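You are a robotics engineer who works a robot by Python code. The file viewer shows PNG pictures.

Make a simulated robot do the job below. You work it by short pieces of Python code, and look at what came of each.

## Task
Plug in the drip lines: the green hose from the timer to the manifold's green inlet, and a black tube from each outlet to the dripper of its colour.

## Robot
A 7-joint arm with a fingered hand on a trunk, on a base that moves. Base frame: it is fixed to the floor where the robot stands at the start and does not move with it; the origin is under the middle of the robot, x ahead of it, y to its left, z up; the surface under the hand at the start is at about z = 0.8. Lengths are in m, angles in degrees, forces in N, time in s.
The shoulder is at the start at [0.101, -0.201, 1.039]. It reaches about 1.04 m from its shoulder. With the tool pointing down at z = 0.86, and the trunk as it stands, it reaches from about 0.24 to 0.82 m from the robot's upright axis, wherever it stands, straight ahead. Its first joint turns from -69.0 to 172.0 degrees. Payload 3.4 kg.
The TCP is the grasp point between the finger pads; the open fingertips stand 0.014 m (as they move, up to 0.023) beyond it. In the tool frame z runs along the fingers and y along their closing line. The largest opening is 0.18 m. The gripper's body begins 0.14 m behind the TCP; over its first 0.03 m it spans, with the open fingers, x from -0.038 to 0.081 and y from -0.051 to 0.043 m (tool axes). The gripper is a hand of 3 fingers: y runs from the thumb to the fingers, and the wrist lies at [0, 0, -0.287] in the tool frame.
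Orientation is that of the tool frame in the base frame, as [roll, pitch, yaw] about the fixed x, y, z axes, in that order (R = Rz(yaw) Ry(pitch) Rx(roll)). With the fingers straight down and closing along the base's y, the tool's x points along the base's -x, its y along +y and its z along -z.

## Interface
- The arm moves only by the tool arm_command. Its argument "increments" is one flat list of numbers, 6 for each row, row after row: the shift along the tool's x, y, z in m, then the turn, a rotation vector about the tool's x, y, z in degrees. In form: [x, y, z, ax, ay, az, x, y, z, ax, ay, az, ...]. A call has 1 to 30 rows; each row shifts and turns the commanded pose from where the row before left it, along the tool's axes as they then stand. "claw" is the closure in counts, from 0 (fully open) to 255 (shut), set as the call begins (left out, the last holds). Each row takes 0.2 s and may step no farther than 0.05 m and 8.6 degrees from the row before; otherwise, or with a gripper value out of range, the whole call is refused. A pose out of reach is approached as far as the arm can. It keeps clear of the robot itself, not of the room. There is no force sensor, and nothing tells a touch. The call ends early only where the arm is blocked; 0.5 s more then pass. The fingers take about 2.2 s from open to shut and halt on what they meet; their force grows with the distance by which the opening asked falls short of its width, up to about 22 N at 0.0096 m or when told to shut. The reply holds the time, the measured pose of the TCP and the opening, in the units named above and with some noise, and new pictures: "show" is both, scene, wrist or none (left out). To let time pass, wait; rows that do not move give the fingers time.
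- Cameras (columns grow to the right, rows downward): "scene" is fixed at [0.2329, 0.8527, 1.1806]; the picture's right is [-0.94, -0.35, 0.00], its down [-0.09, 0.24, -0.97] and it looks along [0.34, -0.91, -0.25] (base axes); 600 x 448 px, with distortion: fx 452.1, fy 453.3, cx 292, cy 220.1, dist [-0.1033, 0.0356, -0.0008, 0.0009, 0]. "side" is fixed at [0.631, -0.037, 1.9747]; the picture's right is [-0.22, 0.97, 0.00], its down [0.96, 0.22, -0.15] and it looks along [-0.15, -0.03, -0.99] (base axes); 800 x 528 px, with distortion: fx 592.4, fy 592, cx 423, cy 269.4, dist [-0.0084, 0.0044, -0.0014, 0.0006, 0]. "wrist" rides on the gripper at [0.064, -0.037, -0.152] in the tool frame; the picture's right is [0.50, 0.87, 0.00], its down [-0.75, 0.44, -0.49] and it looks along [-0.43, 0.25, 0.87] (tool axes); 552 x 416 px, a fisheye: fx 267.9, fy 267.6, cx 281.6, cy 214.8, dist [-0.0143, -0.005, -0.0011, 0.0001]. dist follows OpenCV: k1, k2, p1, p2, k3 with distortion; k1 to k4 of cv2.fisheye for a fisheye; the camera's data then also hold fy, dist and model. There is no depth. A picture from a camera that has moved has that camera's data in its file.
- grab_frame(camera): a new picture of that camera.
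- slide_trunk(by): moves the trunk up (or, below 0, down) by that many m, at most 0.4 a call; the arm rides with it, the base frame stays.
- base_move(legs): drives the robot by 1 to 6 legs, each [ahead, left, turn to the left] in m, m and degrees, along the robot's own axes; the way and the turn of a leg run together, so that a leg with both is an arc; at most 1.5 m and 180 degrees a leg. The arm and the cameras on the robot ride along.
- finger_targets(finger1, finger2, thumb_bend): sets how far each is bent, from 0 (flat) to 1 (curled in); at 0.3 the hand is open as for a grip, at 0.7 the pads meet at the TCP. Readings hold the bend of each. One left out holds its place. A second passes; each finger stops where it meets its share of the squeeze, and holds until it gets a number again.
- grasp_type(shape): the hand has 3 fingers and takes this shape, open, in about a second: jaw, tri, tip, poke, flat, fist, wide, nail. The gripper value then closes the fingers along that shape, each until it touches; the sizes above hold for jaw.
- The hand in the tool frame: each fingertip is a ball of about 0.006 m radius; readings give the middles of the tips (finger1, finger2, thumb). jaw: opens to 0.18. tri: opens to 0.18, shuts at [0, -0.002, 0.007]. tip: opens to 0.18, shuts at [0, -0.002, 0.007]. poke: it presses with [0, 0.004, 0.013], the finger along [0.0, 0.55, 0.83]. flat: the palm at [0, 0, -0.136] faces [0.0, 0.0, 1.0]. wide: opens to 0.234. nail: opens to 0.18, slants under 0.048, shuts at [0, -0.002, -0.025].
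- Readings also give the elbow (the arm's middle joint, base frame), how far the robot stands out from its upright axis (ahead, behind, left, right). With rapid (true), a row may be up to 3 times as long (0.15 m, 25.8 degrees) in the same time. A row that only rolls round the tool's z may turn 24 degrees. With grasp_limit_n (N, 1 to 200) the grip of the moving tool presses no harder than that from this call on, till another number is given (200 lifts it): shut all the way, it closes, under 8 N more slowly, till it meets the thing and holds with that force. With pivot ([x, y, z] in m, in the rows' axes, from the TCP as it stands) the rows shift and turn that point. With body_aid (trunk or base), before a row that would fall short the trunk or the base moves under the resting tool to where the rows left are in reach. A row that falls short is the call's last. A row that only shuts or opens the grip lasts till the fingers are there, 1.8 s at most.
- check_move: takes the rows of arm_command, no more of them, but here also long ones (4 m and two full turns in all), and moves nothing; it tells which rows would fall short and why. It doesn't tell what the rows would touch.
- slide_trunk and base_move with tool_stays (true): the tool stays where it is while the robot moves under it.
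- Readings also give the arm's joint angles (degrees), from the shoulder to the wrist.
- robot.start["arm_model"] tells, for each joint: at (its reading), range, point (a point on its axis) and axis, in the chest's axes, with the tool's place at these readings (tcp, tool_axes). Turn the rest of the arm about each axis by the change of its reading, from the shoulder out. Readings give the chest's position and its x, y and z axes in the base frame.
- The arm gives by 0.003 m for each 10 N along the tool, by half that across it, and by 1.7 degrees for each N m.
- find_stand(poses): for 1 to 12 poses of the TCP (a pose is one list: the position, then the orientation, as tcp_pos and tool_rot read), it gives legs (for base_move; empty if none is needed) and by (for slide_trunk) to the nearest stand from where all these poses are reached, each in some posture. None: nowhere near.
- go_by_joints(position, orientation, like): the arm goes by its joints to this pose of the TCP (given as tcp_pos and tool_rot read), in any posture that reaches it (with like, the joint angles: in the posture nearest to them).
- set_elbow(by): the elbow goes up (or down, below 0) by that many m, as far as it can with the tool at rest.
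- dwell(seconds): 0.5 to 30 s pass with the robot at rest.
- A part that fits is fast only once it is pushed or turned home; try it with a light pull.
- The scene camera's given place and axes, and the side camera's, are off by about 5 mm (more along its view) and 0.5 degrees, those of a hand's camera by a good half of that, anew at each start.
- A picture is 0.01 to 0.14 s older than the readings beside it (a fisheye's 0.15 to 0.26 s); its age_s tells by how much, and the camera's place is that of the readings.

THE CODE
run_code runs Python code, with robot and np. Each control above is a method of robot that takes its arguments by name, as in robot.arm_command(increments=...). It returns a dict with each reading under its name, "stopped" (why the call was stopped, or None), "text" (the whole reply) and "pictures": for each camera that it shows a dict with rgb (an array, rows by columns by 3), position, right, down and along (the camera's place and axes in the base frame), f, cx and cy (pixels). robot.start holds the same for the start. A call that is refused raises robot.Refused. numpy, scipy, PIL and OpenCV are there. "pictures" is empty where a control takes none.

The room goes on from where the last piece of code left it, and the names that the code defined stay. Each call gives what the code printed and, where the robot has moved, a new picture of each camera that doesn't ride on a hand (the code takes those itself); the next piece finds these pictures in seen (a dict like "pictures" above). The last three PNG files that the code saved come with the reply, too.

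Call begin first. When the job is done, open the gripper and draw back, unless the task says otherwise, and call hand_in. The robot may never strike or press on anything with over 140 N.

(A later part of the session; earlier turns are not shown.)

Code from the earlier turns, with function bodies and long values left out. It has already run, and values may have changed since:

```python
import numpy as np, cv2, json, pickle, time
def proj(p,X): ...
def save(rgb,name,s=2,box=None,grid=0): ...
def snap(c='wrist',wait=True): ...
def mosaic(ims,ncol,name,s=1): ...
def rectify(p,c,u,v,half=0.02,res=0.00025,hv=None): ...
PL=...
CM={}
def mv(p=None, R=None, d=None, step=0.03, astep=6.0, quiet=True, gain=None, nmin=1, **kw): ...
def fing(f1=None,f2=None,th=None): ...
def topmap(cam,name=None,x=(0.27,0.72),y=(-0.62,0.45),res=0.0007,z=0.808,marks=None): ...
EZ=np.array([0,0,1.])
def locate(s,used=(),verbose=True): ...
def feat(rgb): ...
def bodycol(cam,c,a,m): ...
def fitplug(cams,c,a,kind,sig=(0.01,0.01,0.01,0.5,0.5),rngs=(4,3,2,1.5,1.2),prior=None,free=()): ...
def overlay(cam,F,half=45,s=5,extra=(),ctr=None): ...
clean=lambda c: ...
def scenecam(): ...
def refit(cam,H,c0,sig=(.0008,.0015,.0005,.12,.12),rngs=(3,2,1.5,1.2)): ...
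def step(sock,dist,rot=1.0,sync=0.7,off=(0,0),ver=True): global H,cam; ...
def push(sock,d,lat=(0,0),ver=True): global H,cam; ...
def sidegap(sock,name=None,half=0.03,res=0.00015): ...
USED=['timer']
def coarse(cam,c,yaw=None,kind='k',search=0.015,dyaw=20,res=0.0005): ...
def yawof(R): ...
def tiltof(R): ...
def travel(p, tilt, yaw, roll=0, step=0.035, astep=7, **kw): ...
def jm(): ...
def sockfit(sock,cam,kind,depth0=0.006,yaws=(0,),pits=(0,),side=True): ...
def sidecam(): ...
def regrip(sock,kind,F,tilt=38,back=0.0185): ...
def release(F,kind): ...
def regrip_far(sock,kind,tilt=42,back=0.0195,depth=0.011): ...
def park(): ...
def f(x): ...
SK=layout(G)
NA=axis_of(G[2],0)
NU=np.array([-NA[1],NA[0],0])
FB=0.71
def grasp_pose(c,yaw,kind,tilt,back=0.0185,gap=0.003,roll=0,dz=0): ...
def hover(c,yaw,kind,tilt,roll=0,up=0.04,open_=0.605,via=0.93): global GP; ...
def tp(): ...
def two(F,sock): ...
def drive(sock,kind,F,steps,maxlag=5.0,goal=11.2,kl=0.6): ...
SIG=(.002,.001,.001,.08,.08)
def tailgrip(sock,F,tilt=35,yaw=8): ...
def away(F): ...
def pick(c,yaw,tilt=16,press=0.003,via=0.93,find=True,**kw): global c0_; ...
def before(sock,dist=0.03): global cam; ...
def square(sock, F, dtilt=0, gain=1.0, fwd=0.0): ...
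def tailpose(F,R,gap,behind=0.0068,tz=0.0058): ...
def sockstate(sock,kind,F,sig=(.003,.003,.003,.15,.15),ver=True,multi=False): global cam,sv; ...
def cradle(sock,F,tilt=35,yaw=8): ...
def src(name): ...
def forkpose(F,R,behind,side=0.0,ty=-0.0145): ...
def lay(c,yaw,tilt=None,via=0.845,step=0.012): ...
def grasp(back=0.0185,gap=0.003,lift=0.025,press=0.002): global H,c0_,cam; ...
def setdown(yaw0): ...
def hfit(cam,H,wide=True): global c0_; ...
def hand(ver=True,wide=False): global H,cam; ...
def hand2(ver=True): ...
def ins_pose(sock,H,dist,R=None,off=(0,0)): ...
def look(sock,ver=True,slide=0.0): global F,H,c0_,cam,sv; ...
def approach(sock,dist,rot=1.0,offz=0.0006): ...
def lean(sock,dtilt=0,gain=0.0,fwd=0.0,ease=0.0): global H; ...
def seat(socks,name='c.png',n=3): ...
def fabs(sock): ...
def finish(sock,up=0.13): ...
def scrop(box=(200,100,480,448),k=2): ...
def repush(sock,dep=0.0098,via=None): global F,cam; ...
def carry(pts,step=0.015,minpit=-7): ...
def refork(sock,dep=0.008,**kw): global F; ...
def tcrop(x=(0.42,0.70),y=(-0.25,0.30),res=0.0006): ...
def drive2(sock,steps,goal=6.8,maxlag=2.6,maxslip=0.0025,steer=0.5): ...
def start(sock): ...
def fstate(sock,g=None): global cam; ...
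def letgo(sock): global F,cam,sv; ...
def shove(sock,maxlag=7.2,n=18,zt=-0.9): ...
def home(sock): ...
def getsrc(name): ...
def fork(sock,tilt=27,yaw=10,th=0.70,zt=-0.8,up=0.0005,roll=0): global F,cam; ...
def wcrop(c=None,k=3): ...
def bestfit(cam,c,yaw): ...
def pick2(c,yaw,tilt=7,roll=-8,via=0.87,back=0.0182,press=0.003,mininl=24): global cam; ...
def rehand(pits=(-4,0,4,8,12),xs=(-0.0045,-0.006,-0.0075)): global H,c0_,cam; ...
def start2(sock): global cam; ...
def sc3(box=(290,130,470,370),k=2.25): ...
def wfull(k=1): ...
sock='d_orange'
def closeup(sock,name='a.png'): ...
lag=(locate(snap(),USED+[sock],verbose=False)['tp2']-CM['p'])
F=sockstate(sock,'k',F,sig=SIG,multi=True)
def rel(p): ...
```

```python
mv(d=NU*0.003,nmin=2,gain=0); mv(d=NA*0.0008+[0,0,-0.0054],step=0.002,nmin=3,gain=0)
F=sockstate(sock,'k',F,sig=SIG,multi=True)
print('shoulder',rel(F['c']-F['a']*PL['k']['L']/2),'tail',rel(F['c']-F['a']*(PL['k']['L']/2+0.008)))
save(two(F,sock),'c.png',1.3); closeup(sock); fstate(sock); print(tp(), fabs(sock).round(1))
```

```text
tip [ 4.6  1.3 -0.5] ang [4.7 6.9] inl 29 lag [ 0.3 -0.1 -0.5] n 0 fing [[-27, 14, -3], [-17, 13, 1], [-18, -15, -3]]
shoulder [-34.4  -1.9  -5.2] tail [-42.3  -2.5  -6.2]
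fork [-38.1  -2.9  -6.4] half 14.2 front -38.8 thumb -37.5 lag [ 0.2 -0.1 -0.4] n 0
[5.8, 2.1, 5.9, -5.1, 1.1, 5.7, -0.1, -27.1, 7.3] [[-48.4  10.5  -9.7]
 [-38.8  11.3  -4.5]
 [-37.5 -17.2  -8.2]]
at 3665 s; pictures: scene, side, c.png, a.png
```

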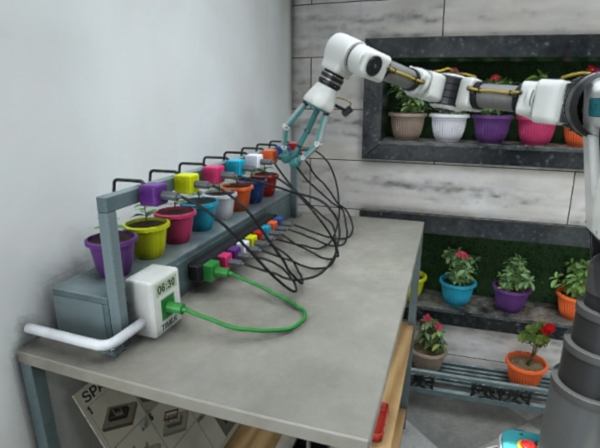

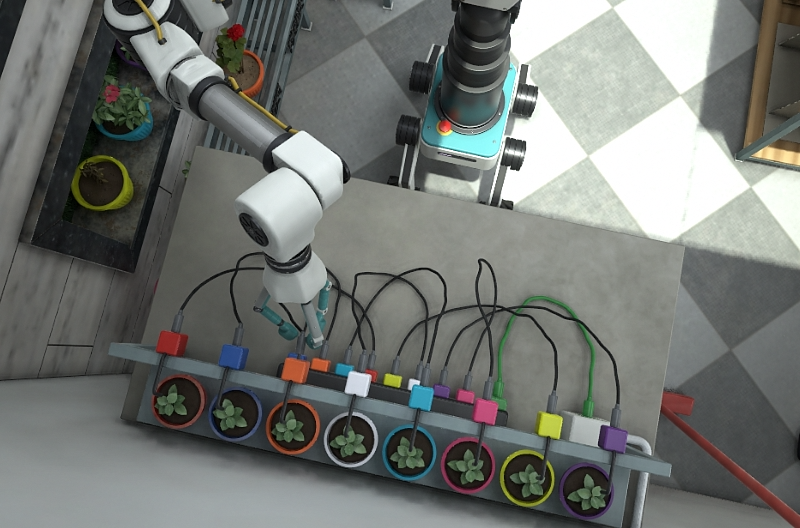

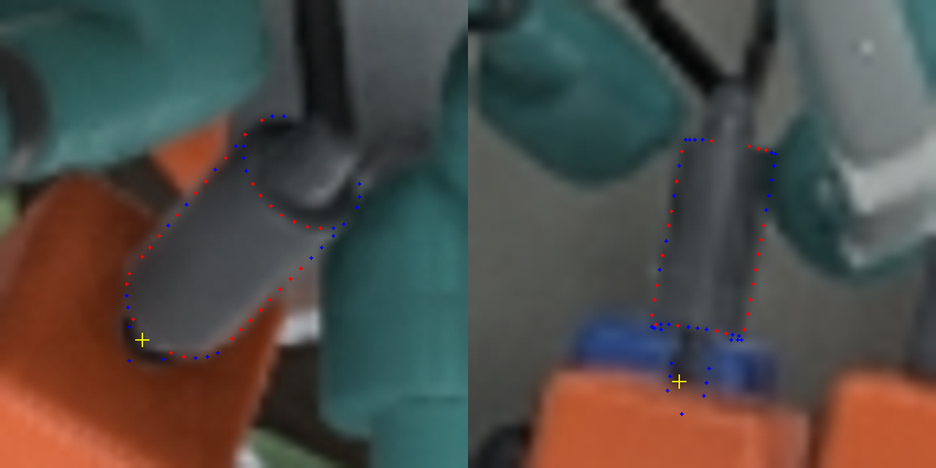

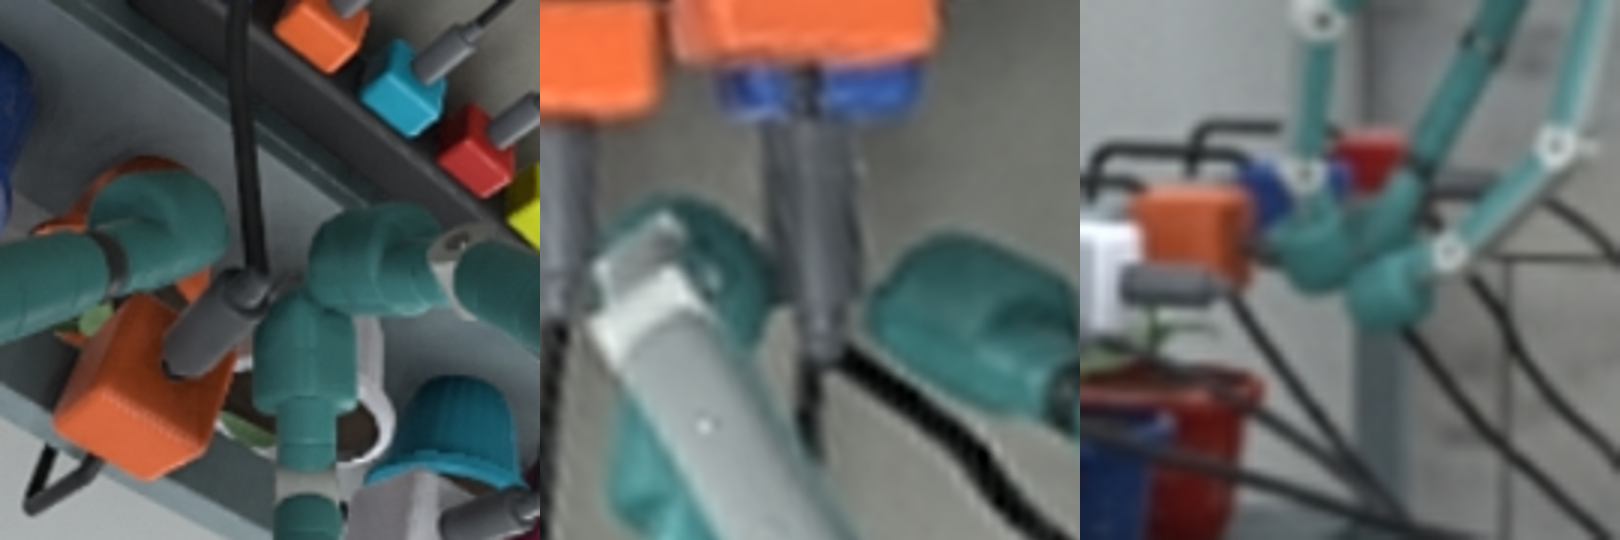

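```python
mv(d=NA*0.0013-NU*0.0005+[0,0,0.0007],nmin=2,gain=0)
for th in (0.64,0.67,0.70):
    fing(th=th); fstate(sock); print(tp(), fabs(sock).round(1).tolist())
F=sockstate(sock,'k',F,sig=SIG,multi=True)
print('shoulder',rel(F['c']-F['a']*PL['k']['L']/2),'tail',rel(F['c']-F['a']*(PL['k']['L']/2+0.008)))
save(two(F,sock),'c.png',1.3); closeup(sock)
```

```text
fork [-38.5   0.1  -4.9] half 11.6 front -39.1 thumb -37.9 lag [-0.8  0.3  0.2] n 0
[5.8, 2.1, 5.9, -4.6, 1.8, 5.6, -0.6, -21.3, 7.1] [[-48.1, 10.5, -8.3], [-39.1, 11.8, -3.3], [-37.9, -11.5, -6.5]]
fork [-40.6   4.3  -5.4] half 7.6 front -40.5 thumb -40.6 lag [-1.4 -0.2  0.7] n 0
[5.2, 1.5, 6.2, -3.7, 2.5, 5.9, 0.5, -12.5, 7.9] [[-48.0, 9.5, -7.8], [-40.5, 11.9, -3.5], [-40.6, -3.4, -7.2]]
fork [-41.4   6.6  -5. ] half 4.7 front -41.3 thumb -41.6 lag [-1.3 -0.1  0.6] n 0
[6.2, 3.2, 7.6, -2.9, 2.0, 5.3, 0.2, -7.2, 7.1] [[-48.4, 11.2, -9.7], [-41.3, 11.3, -3.5], [-41.6, 1.9, -6.5]]
tip [ 3.8  0.4 -1.5] ang [-1.2 -9. ] inl 22 lag [-1.1 -0.1  0.6] n 0 fing [[-25, 10, -16], [-19, 10, -9], [-19, 1, -10]]
shoulder [-35.1   1.2   4.7] tail [-43.    1.4   5.9]
at 3677 s; pictures: scene, side, c.png, a.png
```

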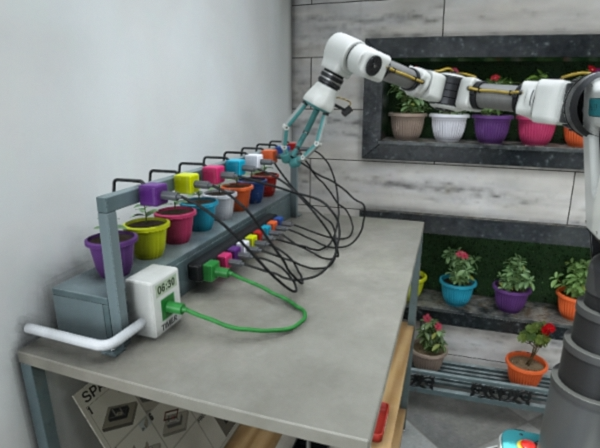

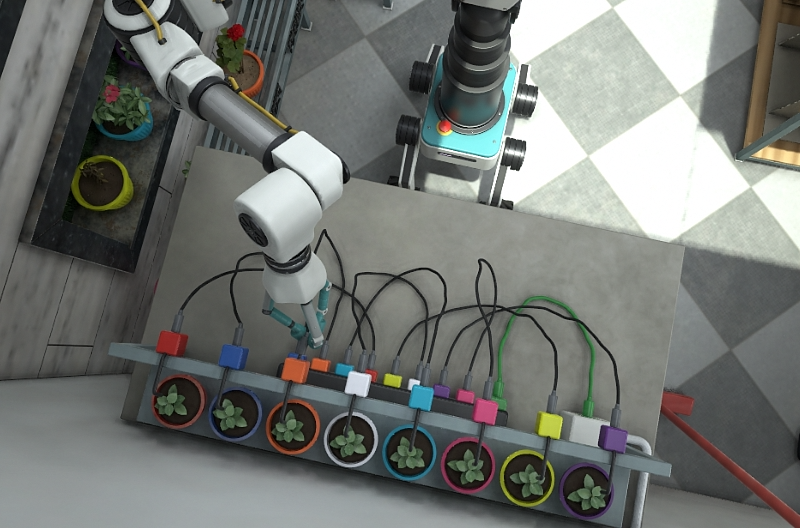

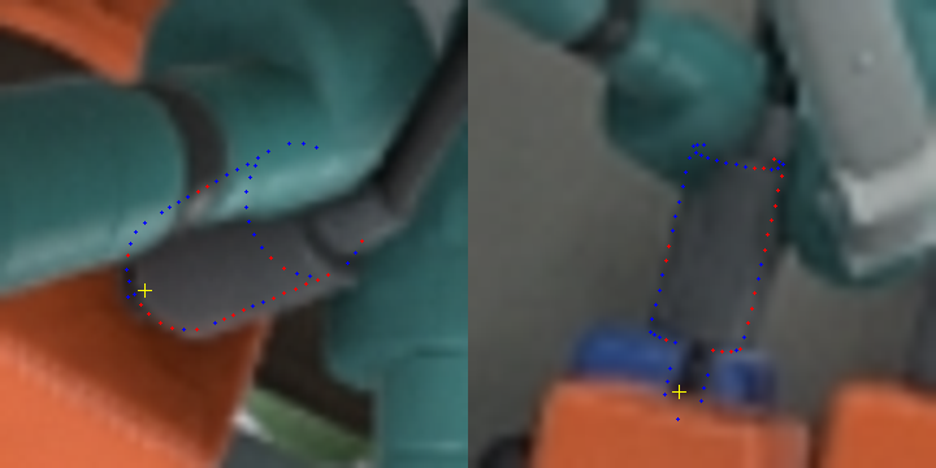

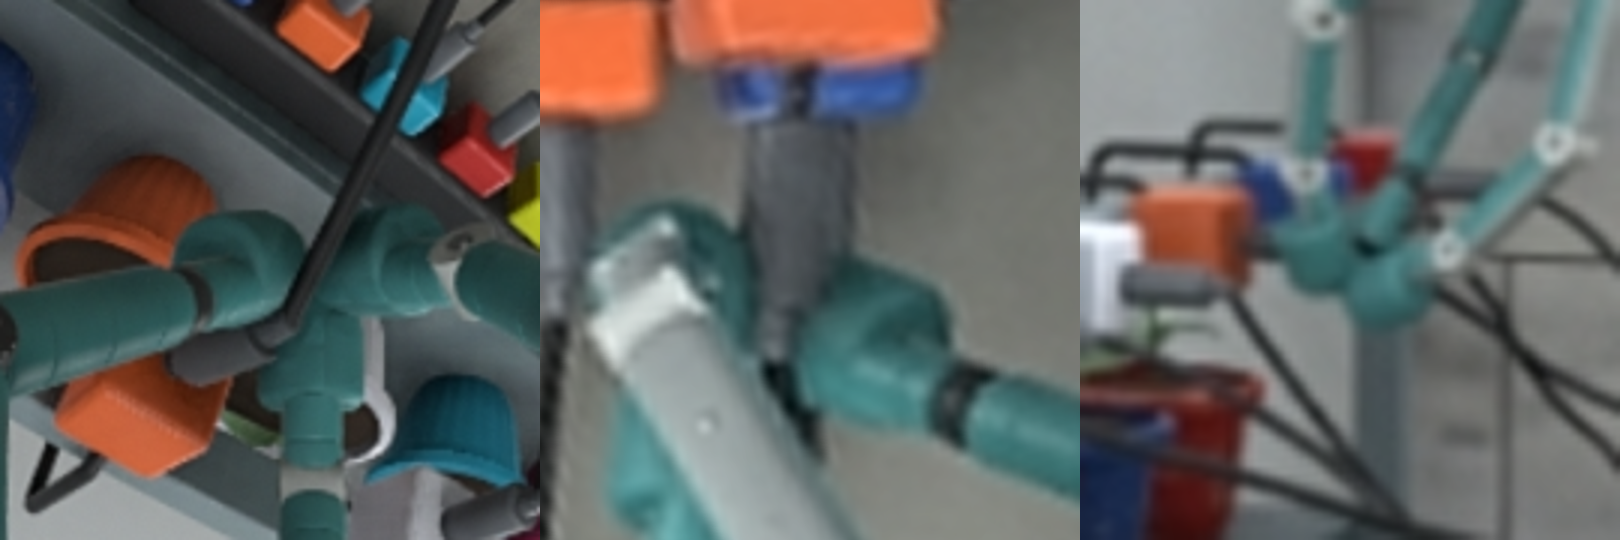

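```python
def st(n='c.png'):
    global F
    F=sockstate(sock,'k',F,sig=SIG,multi=True)
    print('   shoulder',rel(F['c']-F['a']*PL['k']['L']/2),'tail',rel(F['c']-F['a']*(PL['k']['L']/2+0.008)),'fing',fabs(sock).round(1).tolist())
    return two(F,sock)
ims=[]
mv(d=[0,0,-0.003]-NU*0.001,nmin=3,gain=0); ims.append(st())
mv(d=[0,0,-0.002]-NU*0.001,nmin=3,gain=0); ims.append(st())
mosaic(ims,2,'c.png'); closeup(sock)
```

```text
tip [ 3.1 -0.7 -1.3] ang [-6.8 -0.5] inl 23 lag [-1.3 -0.5  0.7] n 0 fing [[-27, 4, -12], [-20, 5, -6], [-18, -4, -9]]
   shoulder [-36.    3.9  -0.9] tail [-43.9   4.9  -0.9] fing [[-48.4, 9.8, -12.6], [-41.2, 9.8, -6.4], [-40.8, 0.7, -9.5]]
tip [3.4 0.3 0.2] ang [-4.1  3.7] inl 21 lag [-1.  -0.7  0.8] n 0 fing [[-27, 5, -11], [-20, 5, -6], [-19, -4, -9]]
   shoulder [-35.8   3.1  -2.4] tail [-43.8   3.6  -2.9] fing [[-48.1, 8.6, -14.5], [-41.0, 8.7, -8.3], [-40.6, -0.5, -11.4]]
at 3681 s; pictures: scene, side, c.png, a.png
```

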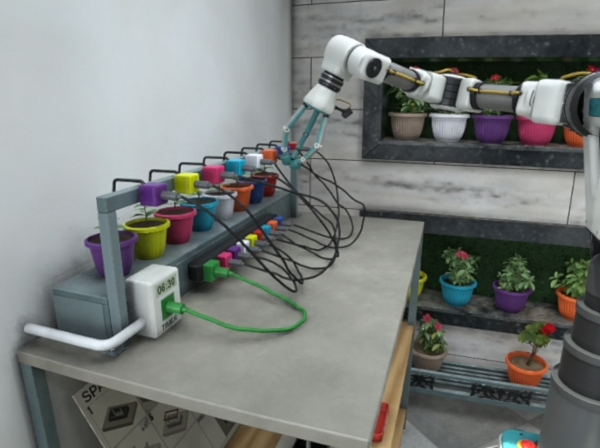

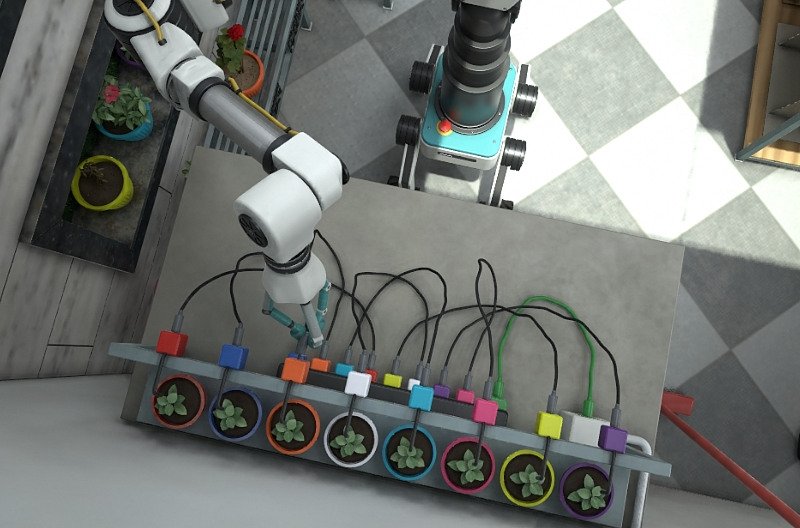

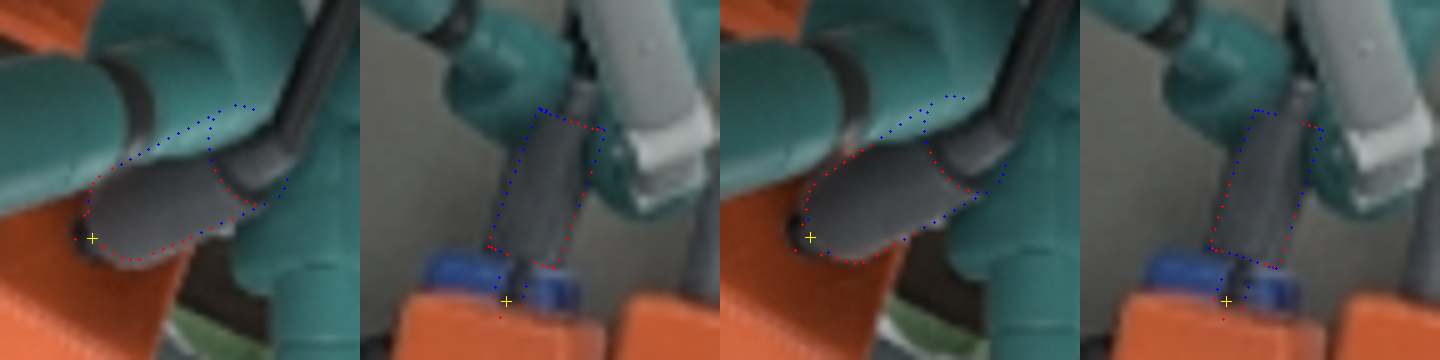

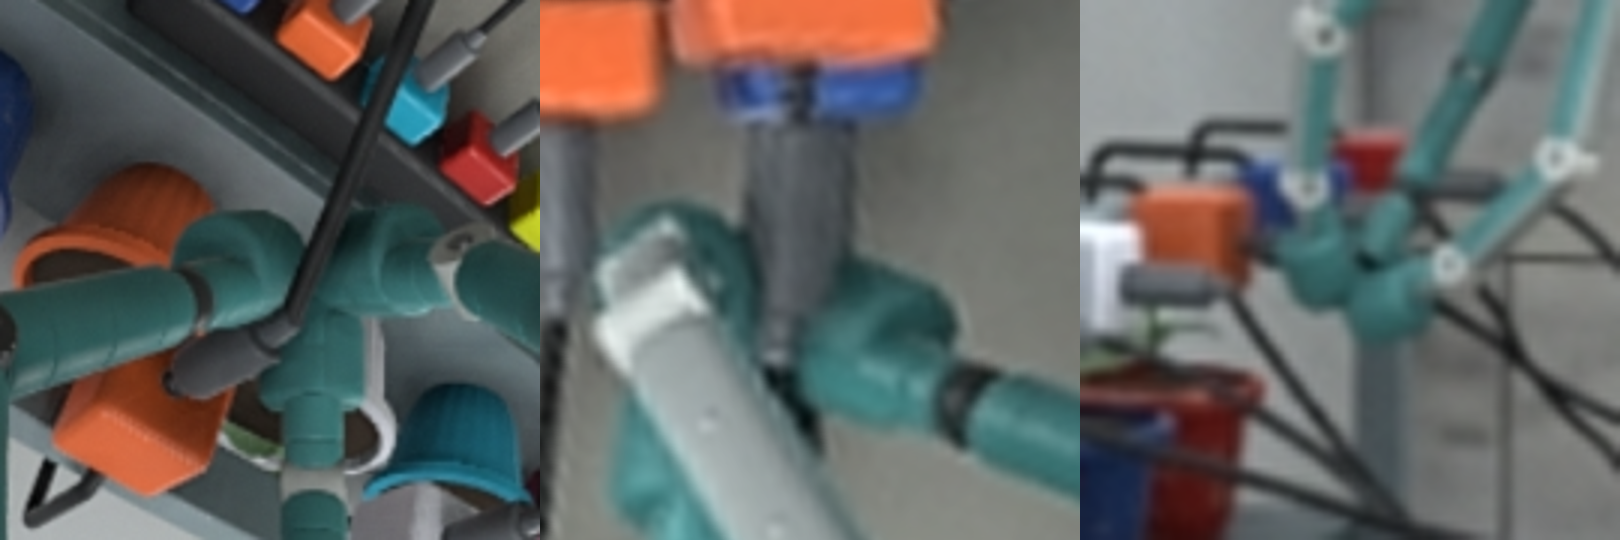

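```python
ims=[]
mv(d=[0,0,0.001]-NU*0.0025+NA*0.0005,nmin=3,gain=0); ims.append(st())
mv(d=NA*0.0015-NU*0.0005,nmin=3,gain=0); ims.append(st())
mv(d=NA*0.0015,nmin=3,gain=0); ims.append(st())
mosaic(ims,2,'c.png'); closeup(sock); print(tp())
```

```text
tip [ 4.   1.  -0.6] ang [-0.6  1.1] inl 22 lag [-0.4  0.   0.3] n 0 fing [[-26, 5, -12], [-19, 7, -7], [-18, -4, -9]]
   shoulder [-35.4   1.4  -1.4] tail [-43.4   1.5  -1.5] fing [[-47.0, 6.8, -14.0], [-40.4, 8.4, -8.1], [-39.5, -2.3, -10.9]]
tip [3.8 1.6 1. ] ang [ 3.  -0.6] inl 25 lag [0.6 0.2 0.8] n 0 fing [[-23, 7, -14], [-15, 7, -8], [-14, -2, -13]]
   shoulder [-35.6  -0.5   1.4] tail [-43.6  -0.9   1.5] fing [[-45.1, 5.8, -12.1], [-36.9, 6.9, -6.9], [-36.3, -3.0, -11.5]]
tip [4.2 1.5 0.9] ang [ 3.8 -0.2] inl 23 lag [-0.4  0.1  0.4] n 0 fing [[-23, 7, -13], [-15, 7, -9], [-14, -2, -13]]
   shoulder [-35.1  -1.1   1.1] tail [-43.1  -1.6   1.1] fing [[-44.8, 5.2, -12.4], [-37.1, 5.9, -7.6], [-35.8, -3.1, -11.9]]
[6.4, 2.1, 5.9, -2.6, 1.5, 5.1, -0.4, -7.6, 8.8]
at 3687 s; pictures: scene, side, c.png, a.png
```

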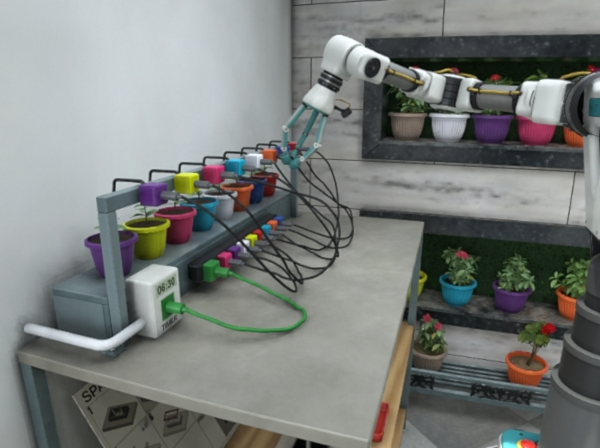

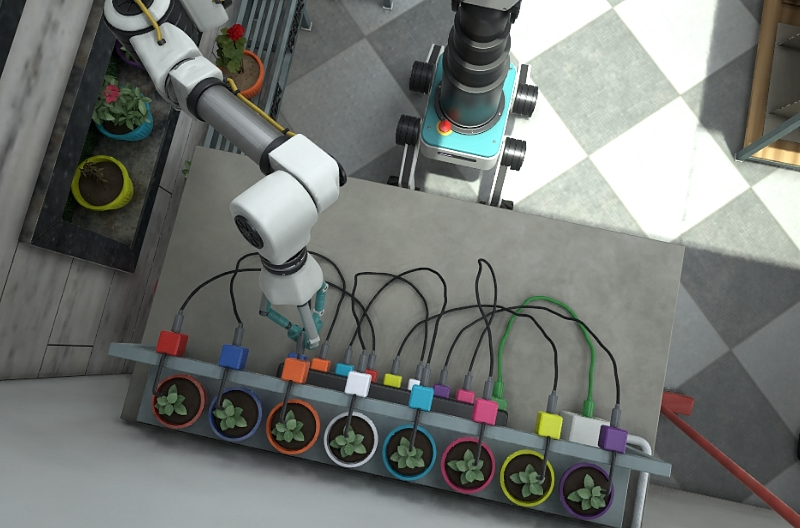

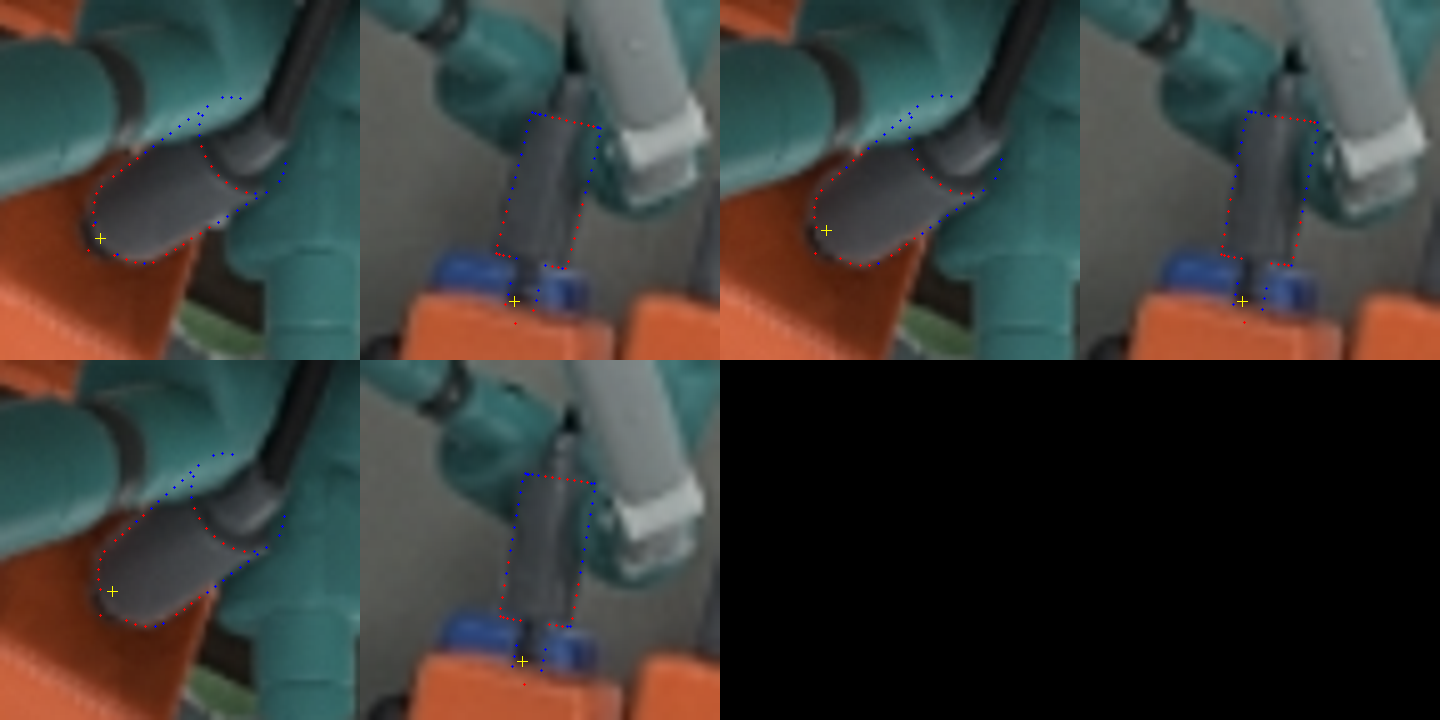

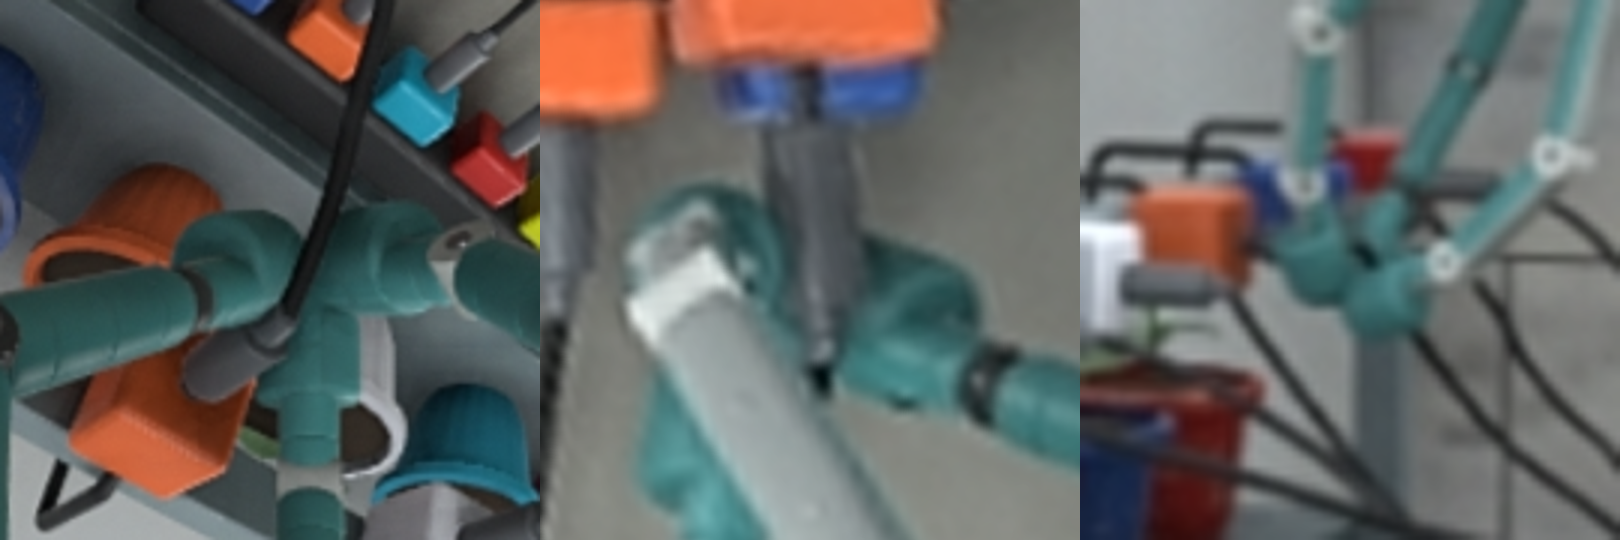

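```python
ims=[]
mv(d=[0,0,-0.005]+NA*0.0005,step=0.0015,gain=0); ims.append(st())
fing(th=0.66); ims.append(st())
mv(d=NU*0.003+NA*0.0005,nmin=3,gain=0); fing(th=0.60); ims.append(st())
mosaic(ims,2,'c.png'); closeup(sock); print(tp())
```

```text
tip [2.9 1.2 0.5] ang [2.8 4.5] inl 25 lag [-1.  -0.8  0.4] n 0 fing [[-23, 7, -14], [-13, 7, -11], [-15, -3, -13]]
   shoulder [-36.3  -0.7  -2.6] tail [-44.3  -1.1  -3.2] fing [[-44.8, 5.5, -17.5], [-35.5, 6.5, -13.1], [-36.6, -3.7, -15.4]]
tip [ 2.9  1.6 -0.9] ang [8.2 2.4] inl 24 lag [-0.9 -0.8  0.5] n 0 fing [[-20, 9, -14], [-11, 10, -10], [-15, -8, -13]]
   shoulder [-36.1  -4.   -2.5] tail [-44.   -5.2  -2.8] fing [[-43.3, 3.9, -16.8], [-34.4, 5.9, -12.4], [-35.6, -12.0, -15.7]]
tip [2.6 2.3 0.8] ang [10.4  2.6] inl 15 lag [-0.7 -0.5  0.7] n 0 fing [[-19, 13, -15], [-9, 13, -11], [-14, -17, -15]]
   shoulder [-36.1  -4.8  -1. ] tail [-43.9  -6.3  -1.3] fing [[-42.6, 7.3, -16.6], [-33.7, 9.2, -12.2], [-32.6, -21.0, -16.1]]
[4.9, 1.5, 6.1, -5.2, 1.9, 6.3, 0.3, -28.1, 7.9]
at 3698 s; pictures: scene, side, c.png, a.png
```

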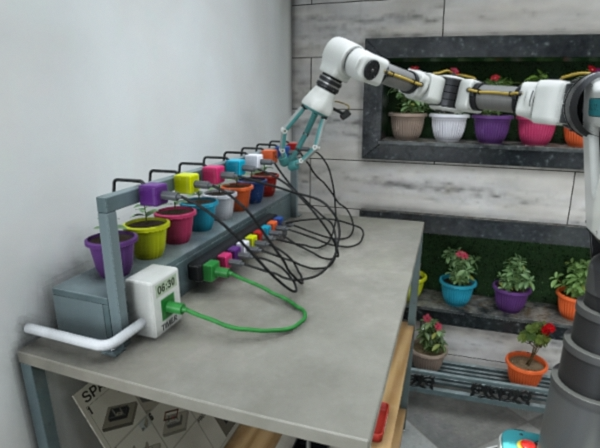

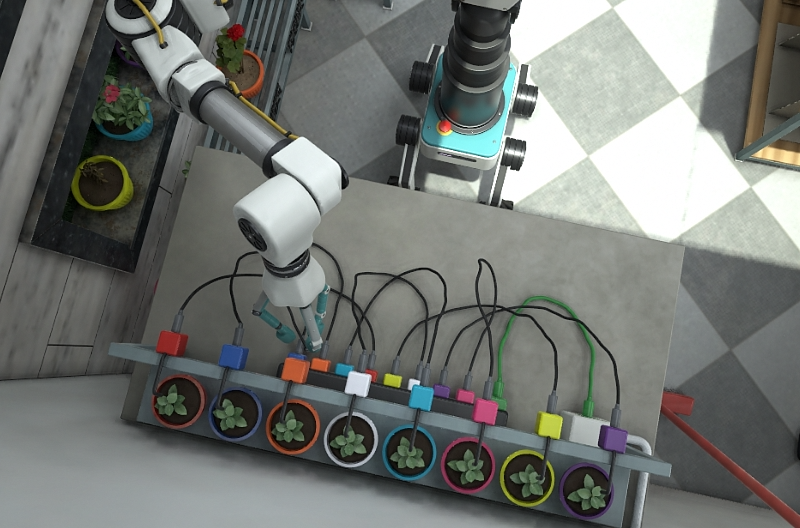

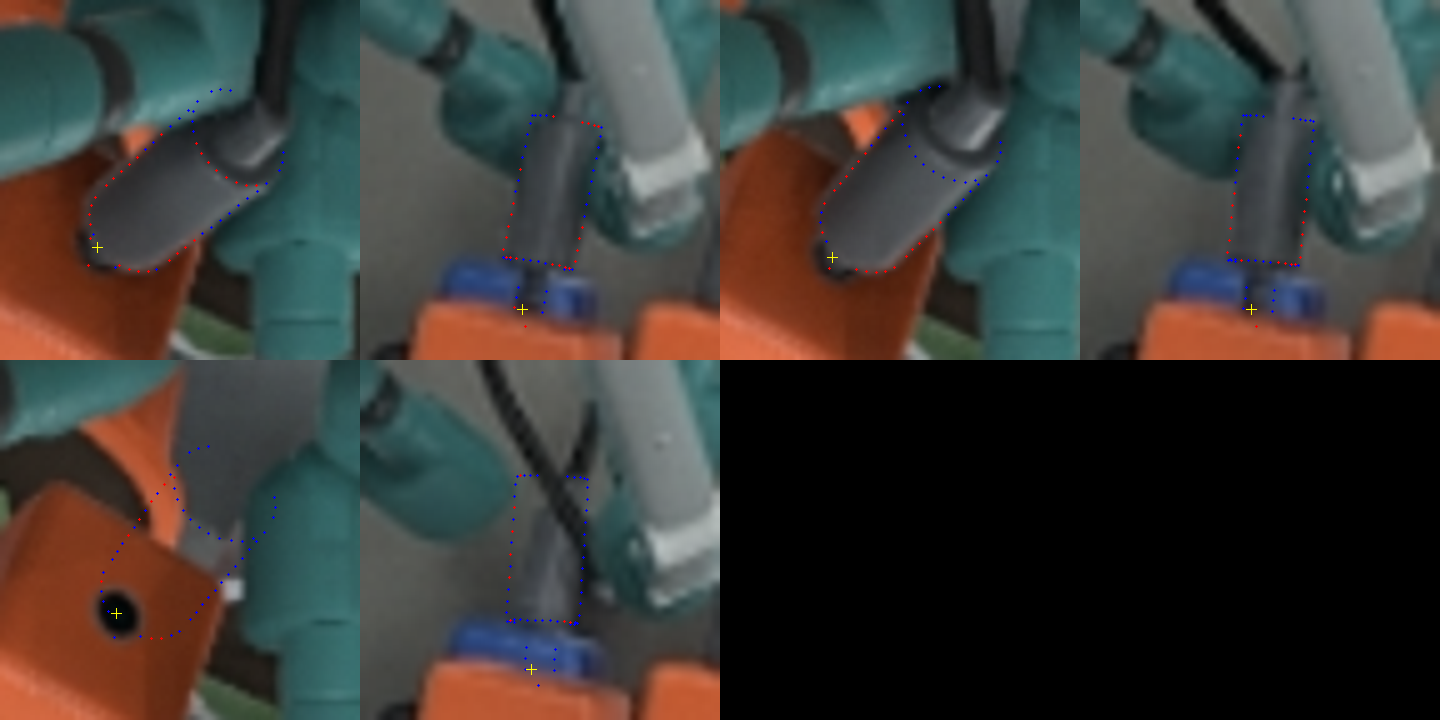

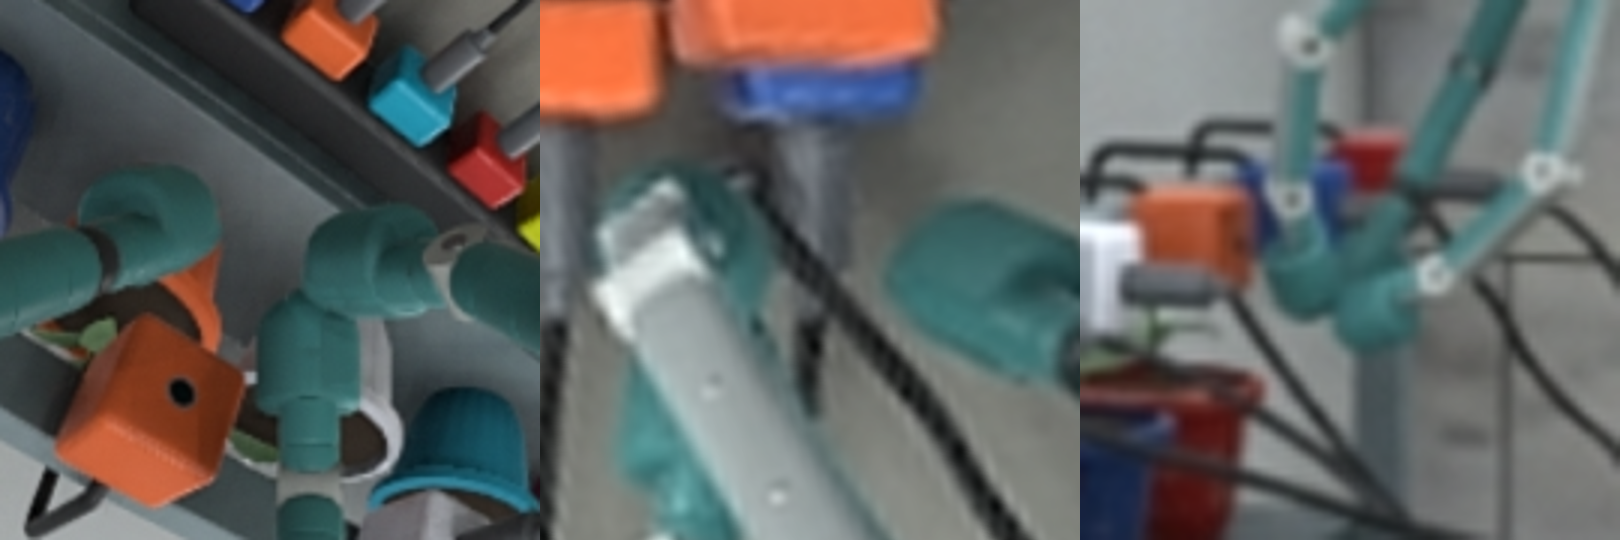

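```python
mv(d=[-0.01,0,0.04],step=0.01,gain=0)
travel((0.56,-0.225,1.10),15,0,step=0.015)
w=snap()['rgb']; save(w,'c.png',2)
travel((0.40,-0.42,1.12),5,0,step=0.025)
topmap(sidecam(),'b.png'); save(sc3((200,130,400,330),4.5),'a.png',1)
```

```text
at 3706 s; pictures: scene, side, c.png, b.png, a.png
```

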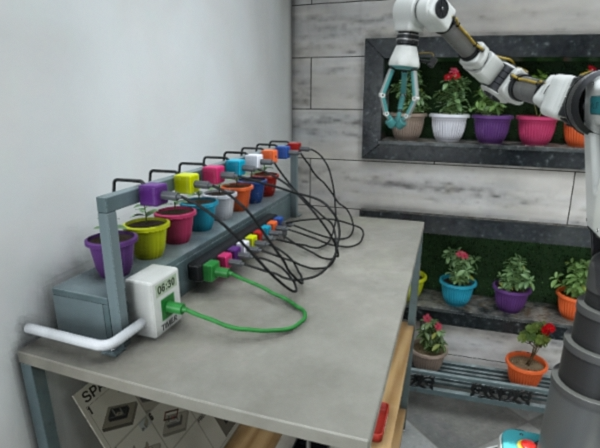

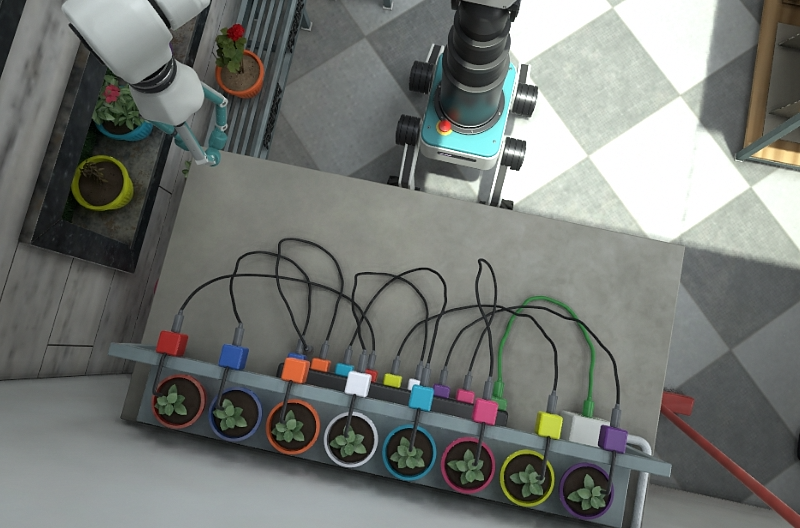

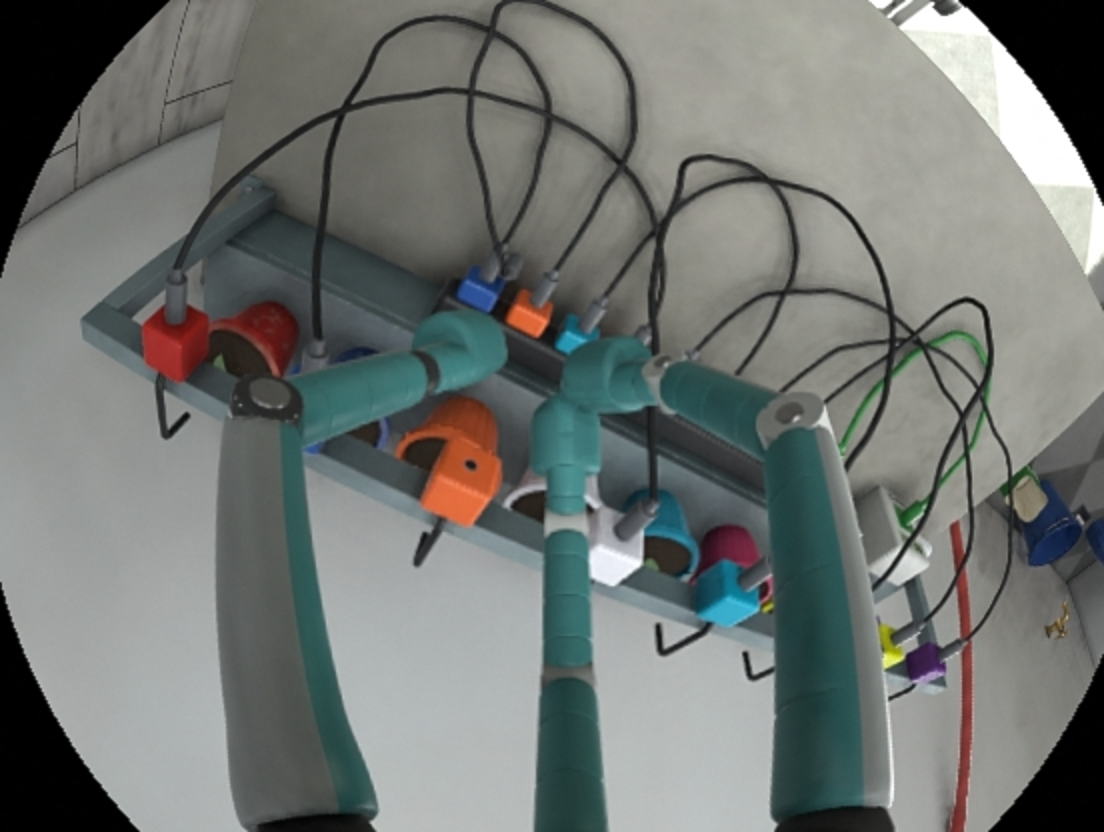

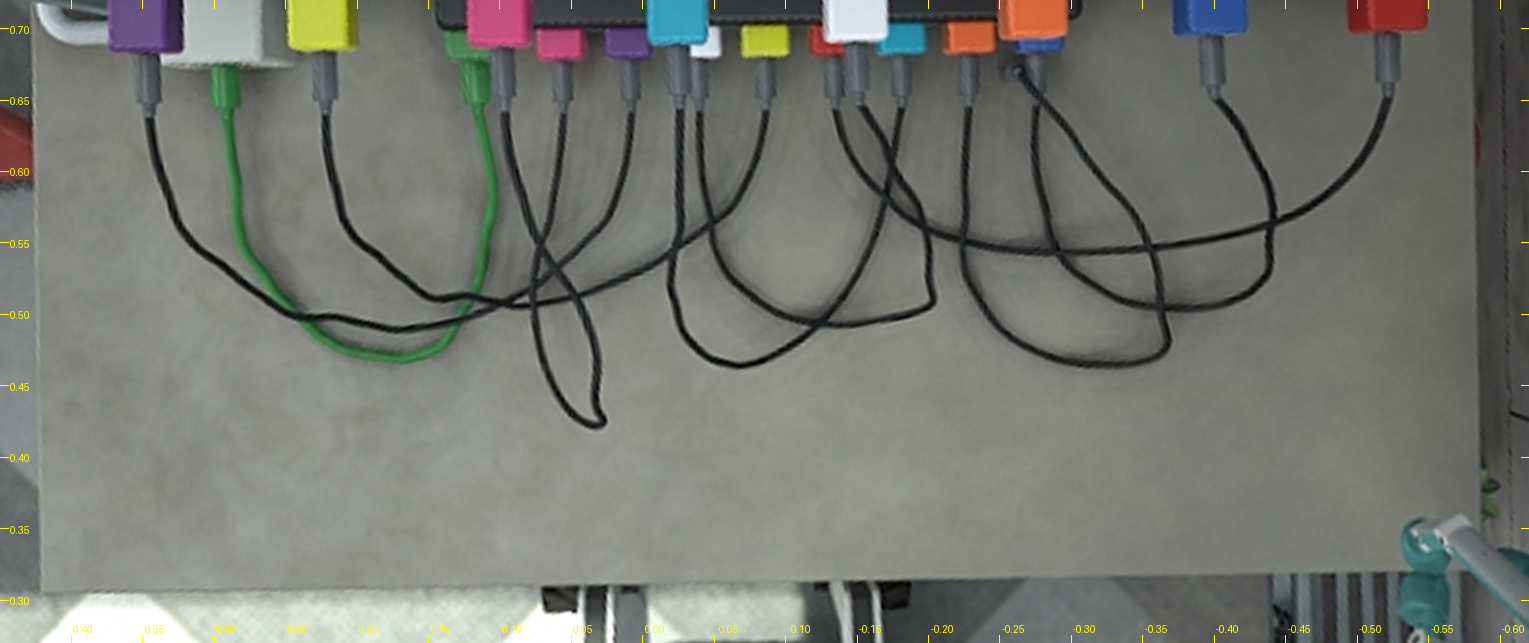

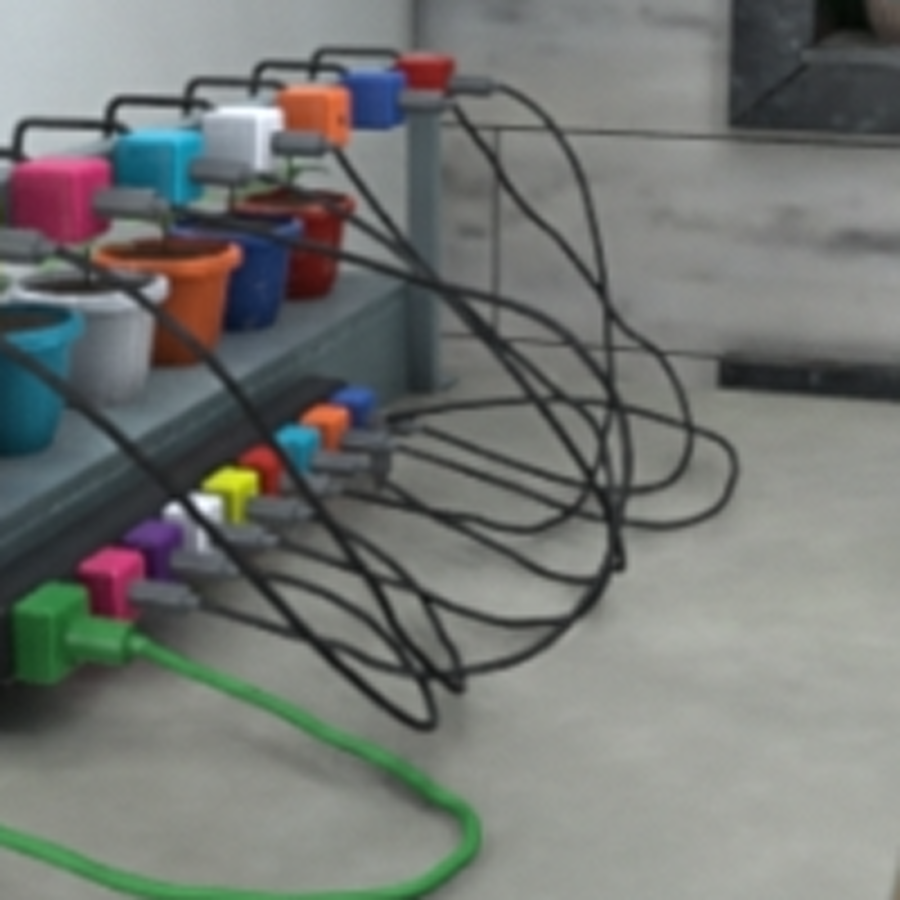

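```python
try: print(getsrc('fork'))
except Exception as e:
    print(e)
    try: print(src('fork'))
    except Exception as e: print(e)
sv=sidecam(); sc=scenecam()
# free end points in topmap (z=0.808 plane): rays from the side camera, drawn into the scene picture
pts=[(0.668,-0.263),(0.64,-0.286),(0.61,-0.31),(0.58,-0.338),(0.55,-0.355),(0.51,-0.363),(0.48,-0.367)]
im=np.mean([scenecam()['rgb'].astype(float) for i in range(3)],0).astype(np.uint8)
k=9; x0,y0=260,180
big=cv2.resize(im[y0:y0+90,x0:x0+120],None,fx=k,fy=k,interpolation=cv2.INTER_CUBIC)
o=np.array(sv['position'])
for (x,y) in pts:
    P=np.array([x,y,0.808])
    for z in np.arange(0.81,0.911,0.02):
        X=o+(P-o)*(z-o[2])/(P[2]-o[2]); uv=np.ravel(proj(sc,X[None]))
        cv2.circle(big,(int((uv[0]-x0+0.5)*k),int((uv[1]-y0+0.5)*k)),2,(255,0,0) if abs(z-0.85)>1e-3 else (0,255,255),-1)
save(big,'a.png',1)
```

```text
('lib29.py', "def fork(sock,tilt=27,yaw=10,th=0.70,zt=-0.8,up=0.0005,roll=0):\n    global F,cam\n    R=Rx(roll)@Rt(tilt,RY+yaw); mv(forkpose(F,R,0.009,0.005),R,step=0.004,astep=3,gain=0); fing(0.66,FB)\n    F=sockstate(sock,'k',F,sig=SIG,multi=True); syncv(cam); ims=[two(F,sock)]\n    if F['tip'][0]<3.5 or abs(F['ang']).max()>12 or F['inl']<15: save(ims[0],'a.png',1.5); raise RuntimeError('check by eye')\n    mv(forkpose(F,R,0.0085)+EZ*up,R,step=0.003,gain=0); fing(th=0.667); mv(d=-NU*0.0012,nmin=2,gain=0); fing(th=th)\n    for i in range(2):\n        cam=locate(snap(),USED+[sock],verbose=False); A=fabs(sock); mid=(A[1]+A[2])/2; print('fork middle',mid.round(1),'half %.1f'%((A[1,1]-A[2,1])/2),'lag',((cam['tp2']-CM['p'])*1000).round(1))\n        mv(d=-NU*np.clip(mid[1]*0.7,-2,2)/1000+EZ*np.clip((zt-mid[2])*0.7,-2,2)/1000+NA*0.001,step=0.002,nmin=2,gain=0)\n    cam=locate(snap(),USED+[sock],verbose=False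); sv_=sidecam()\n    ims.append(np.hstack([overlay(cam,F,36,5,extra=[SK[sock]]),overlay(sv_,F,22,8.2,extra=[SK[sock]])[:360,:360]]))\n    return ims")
at 3706 s; pictures: a.png
```

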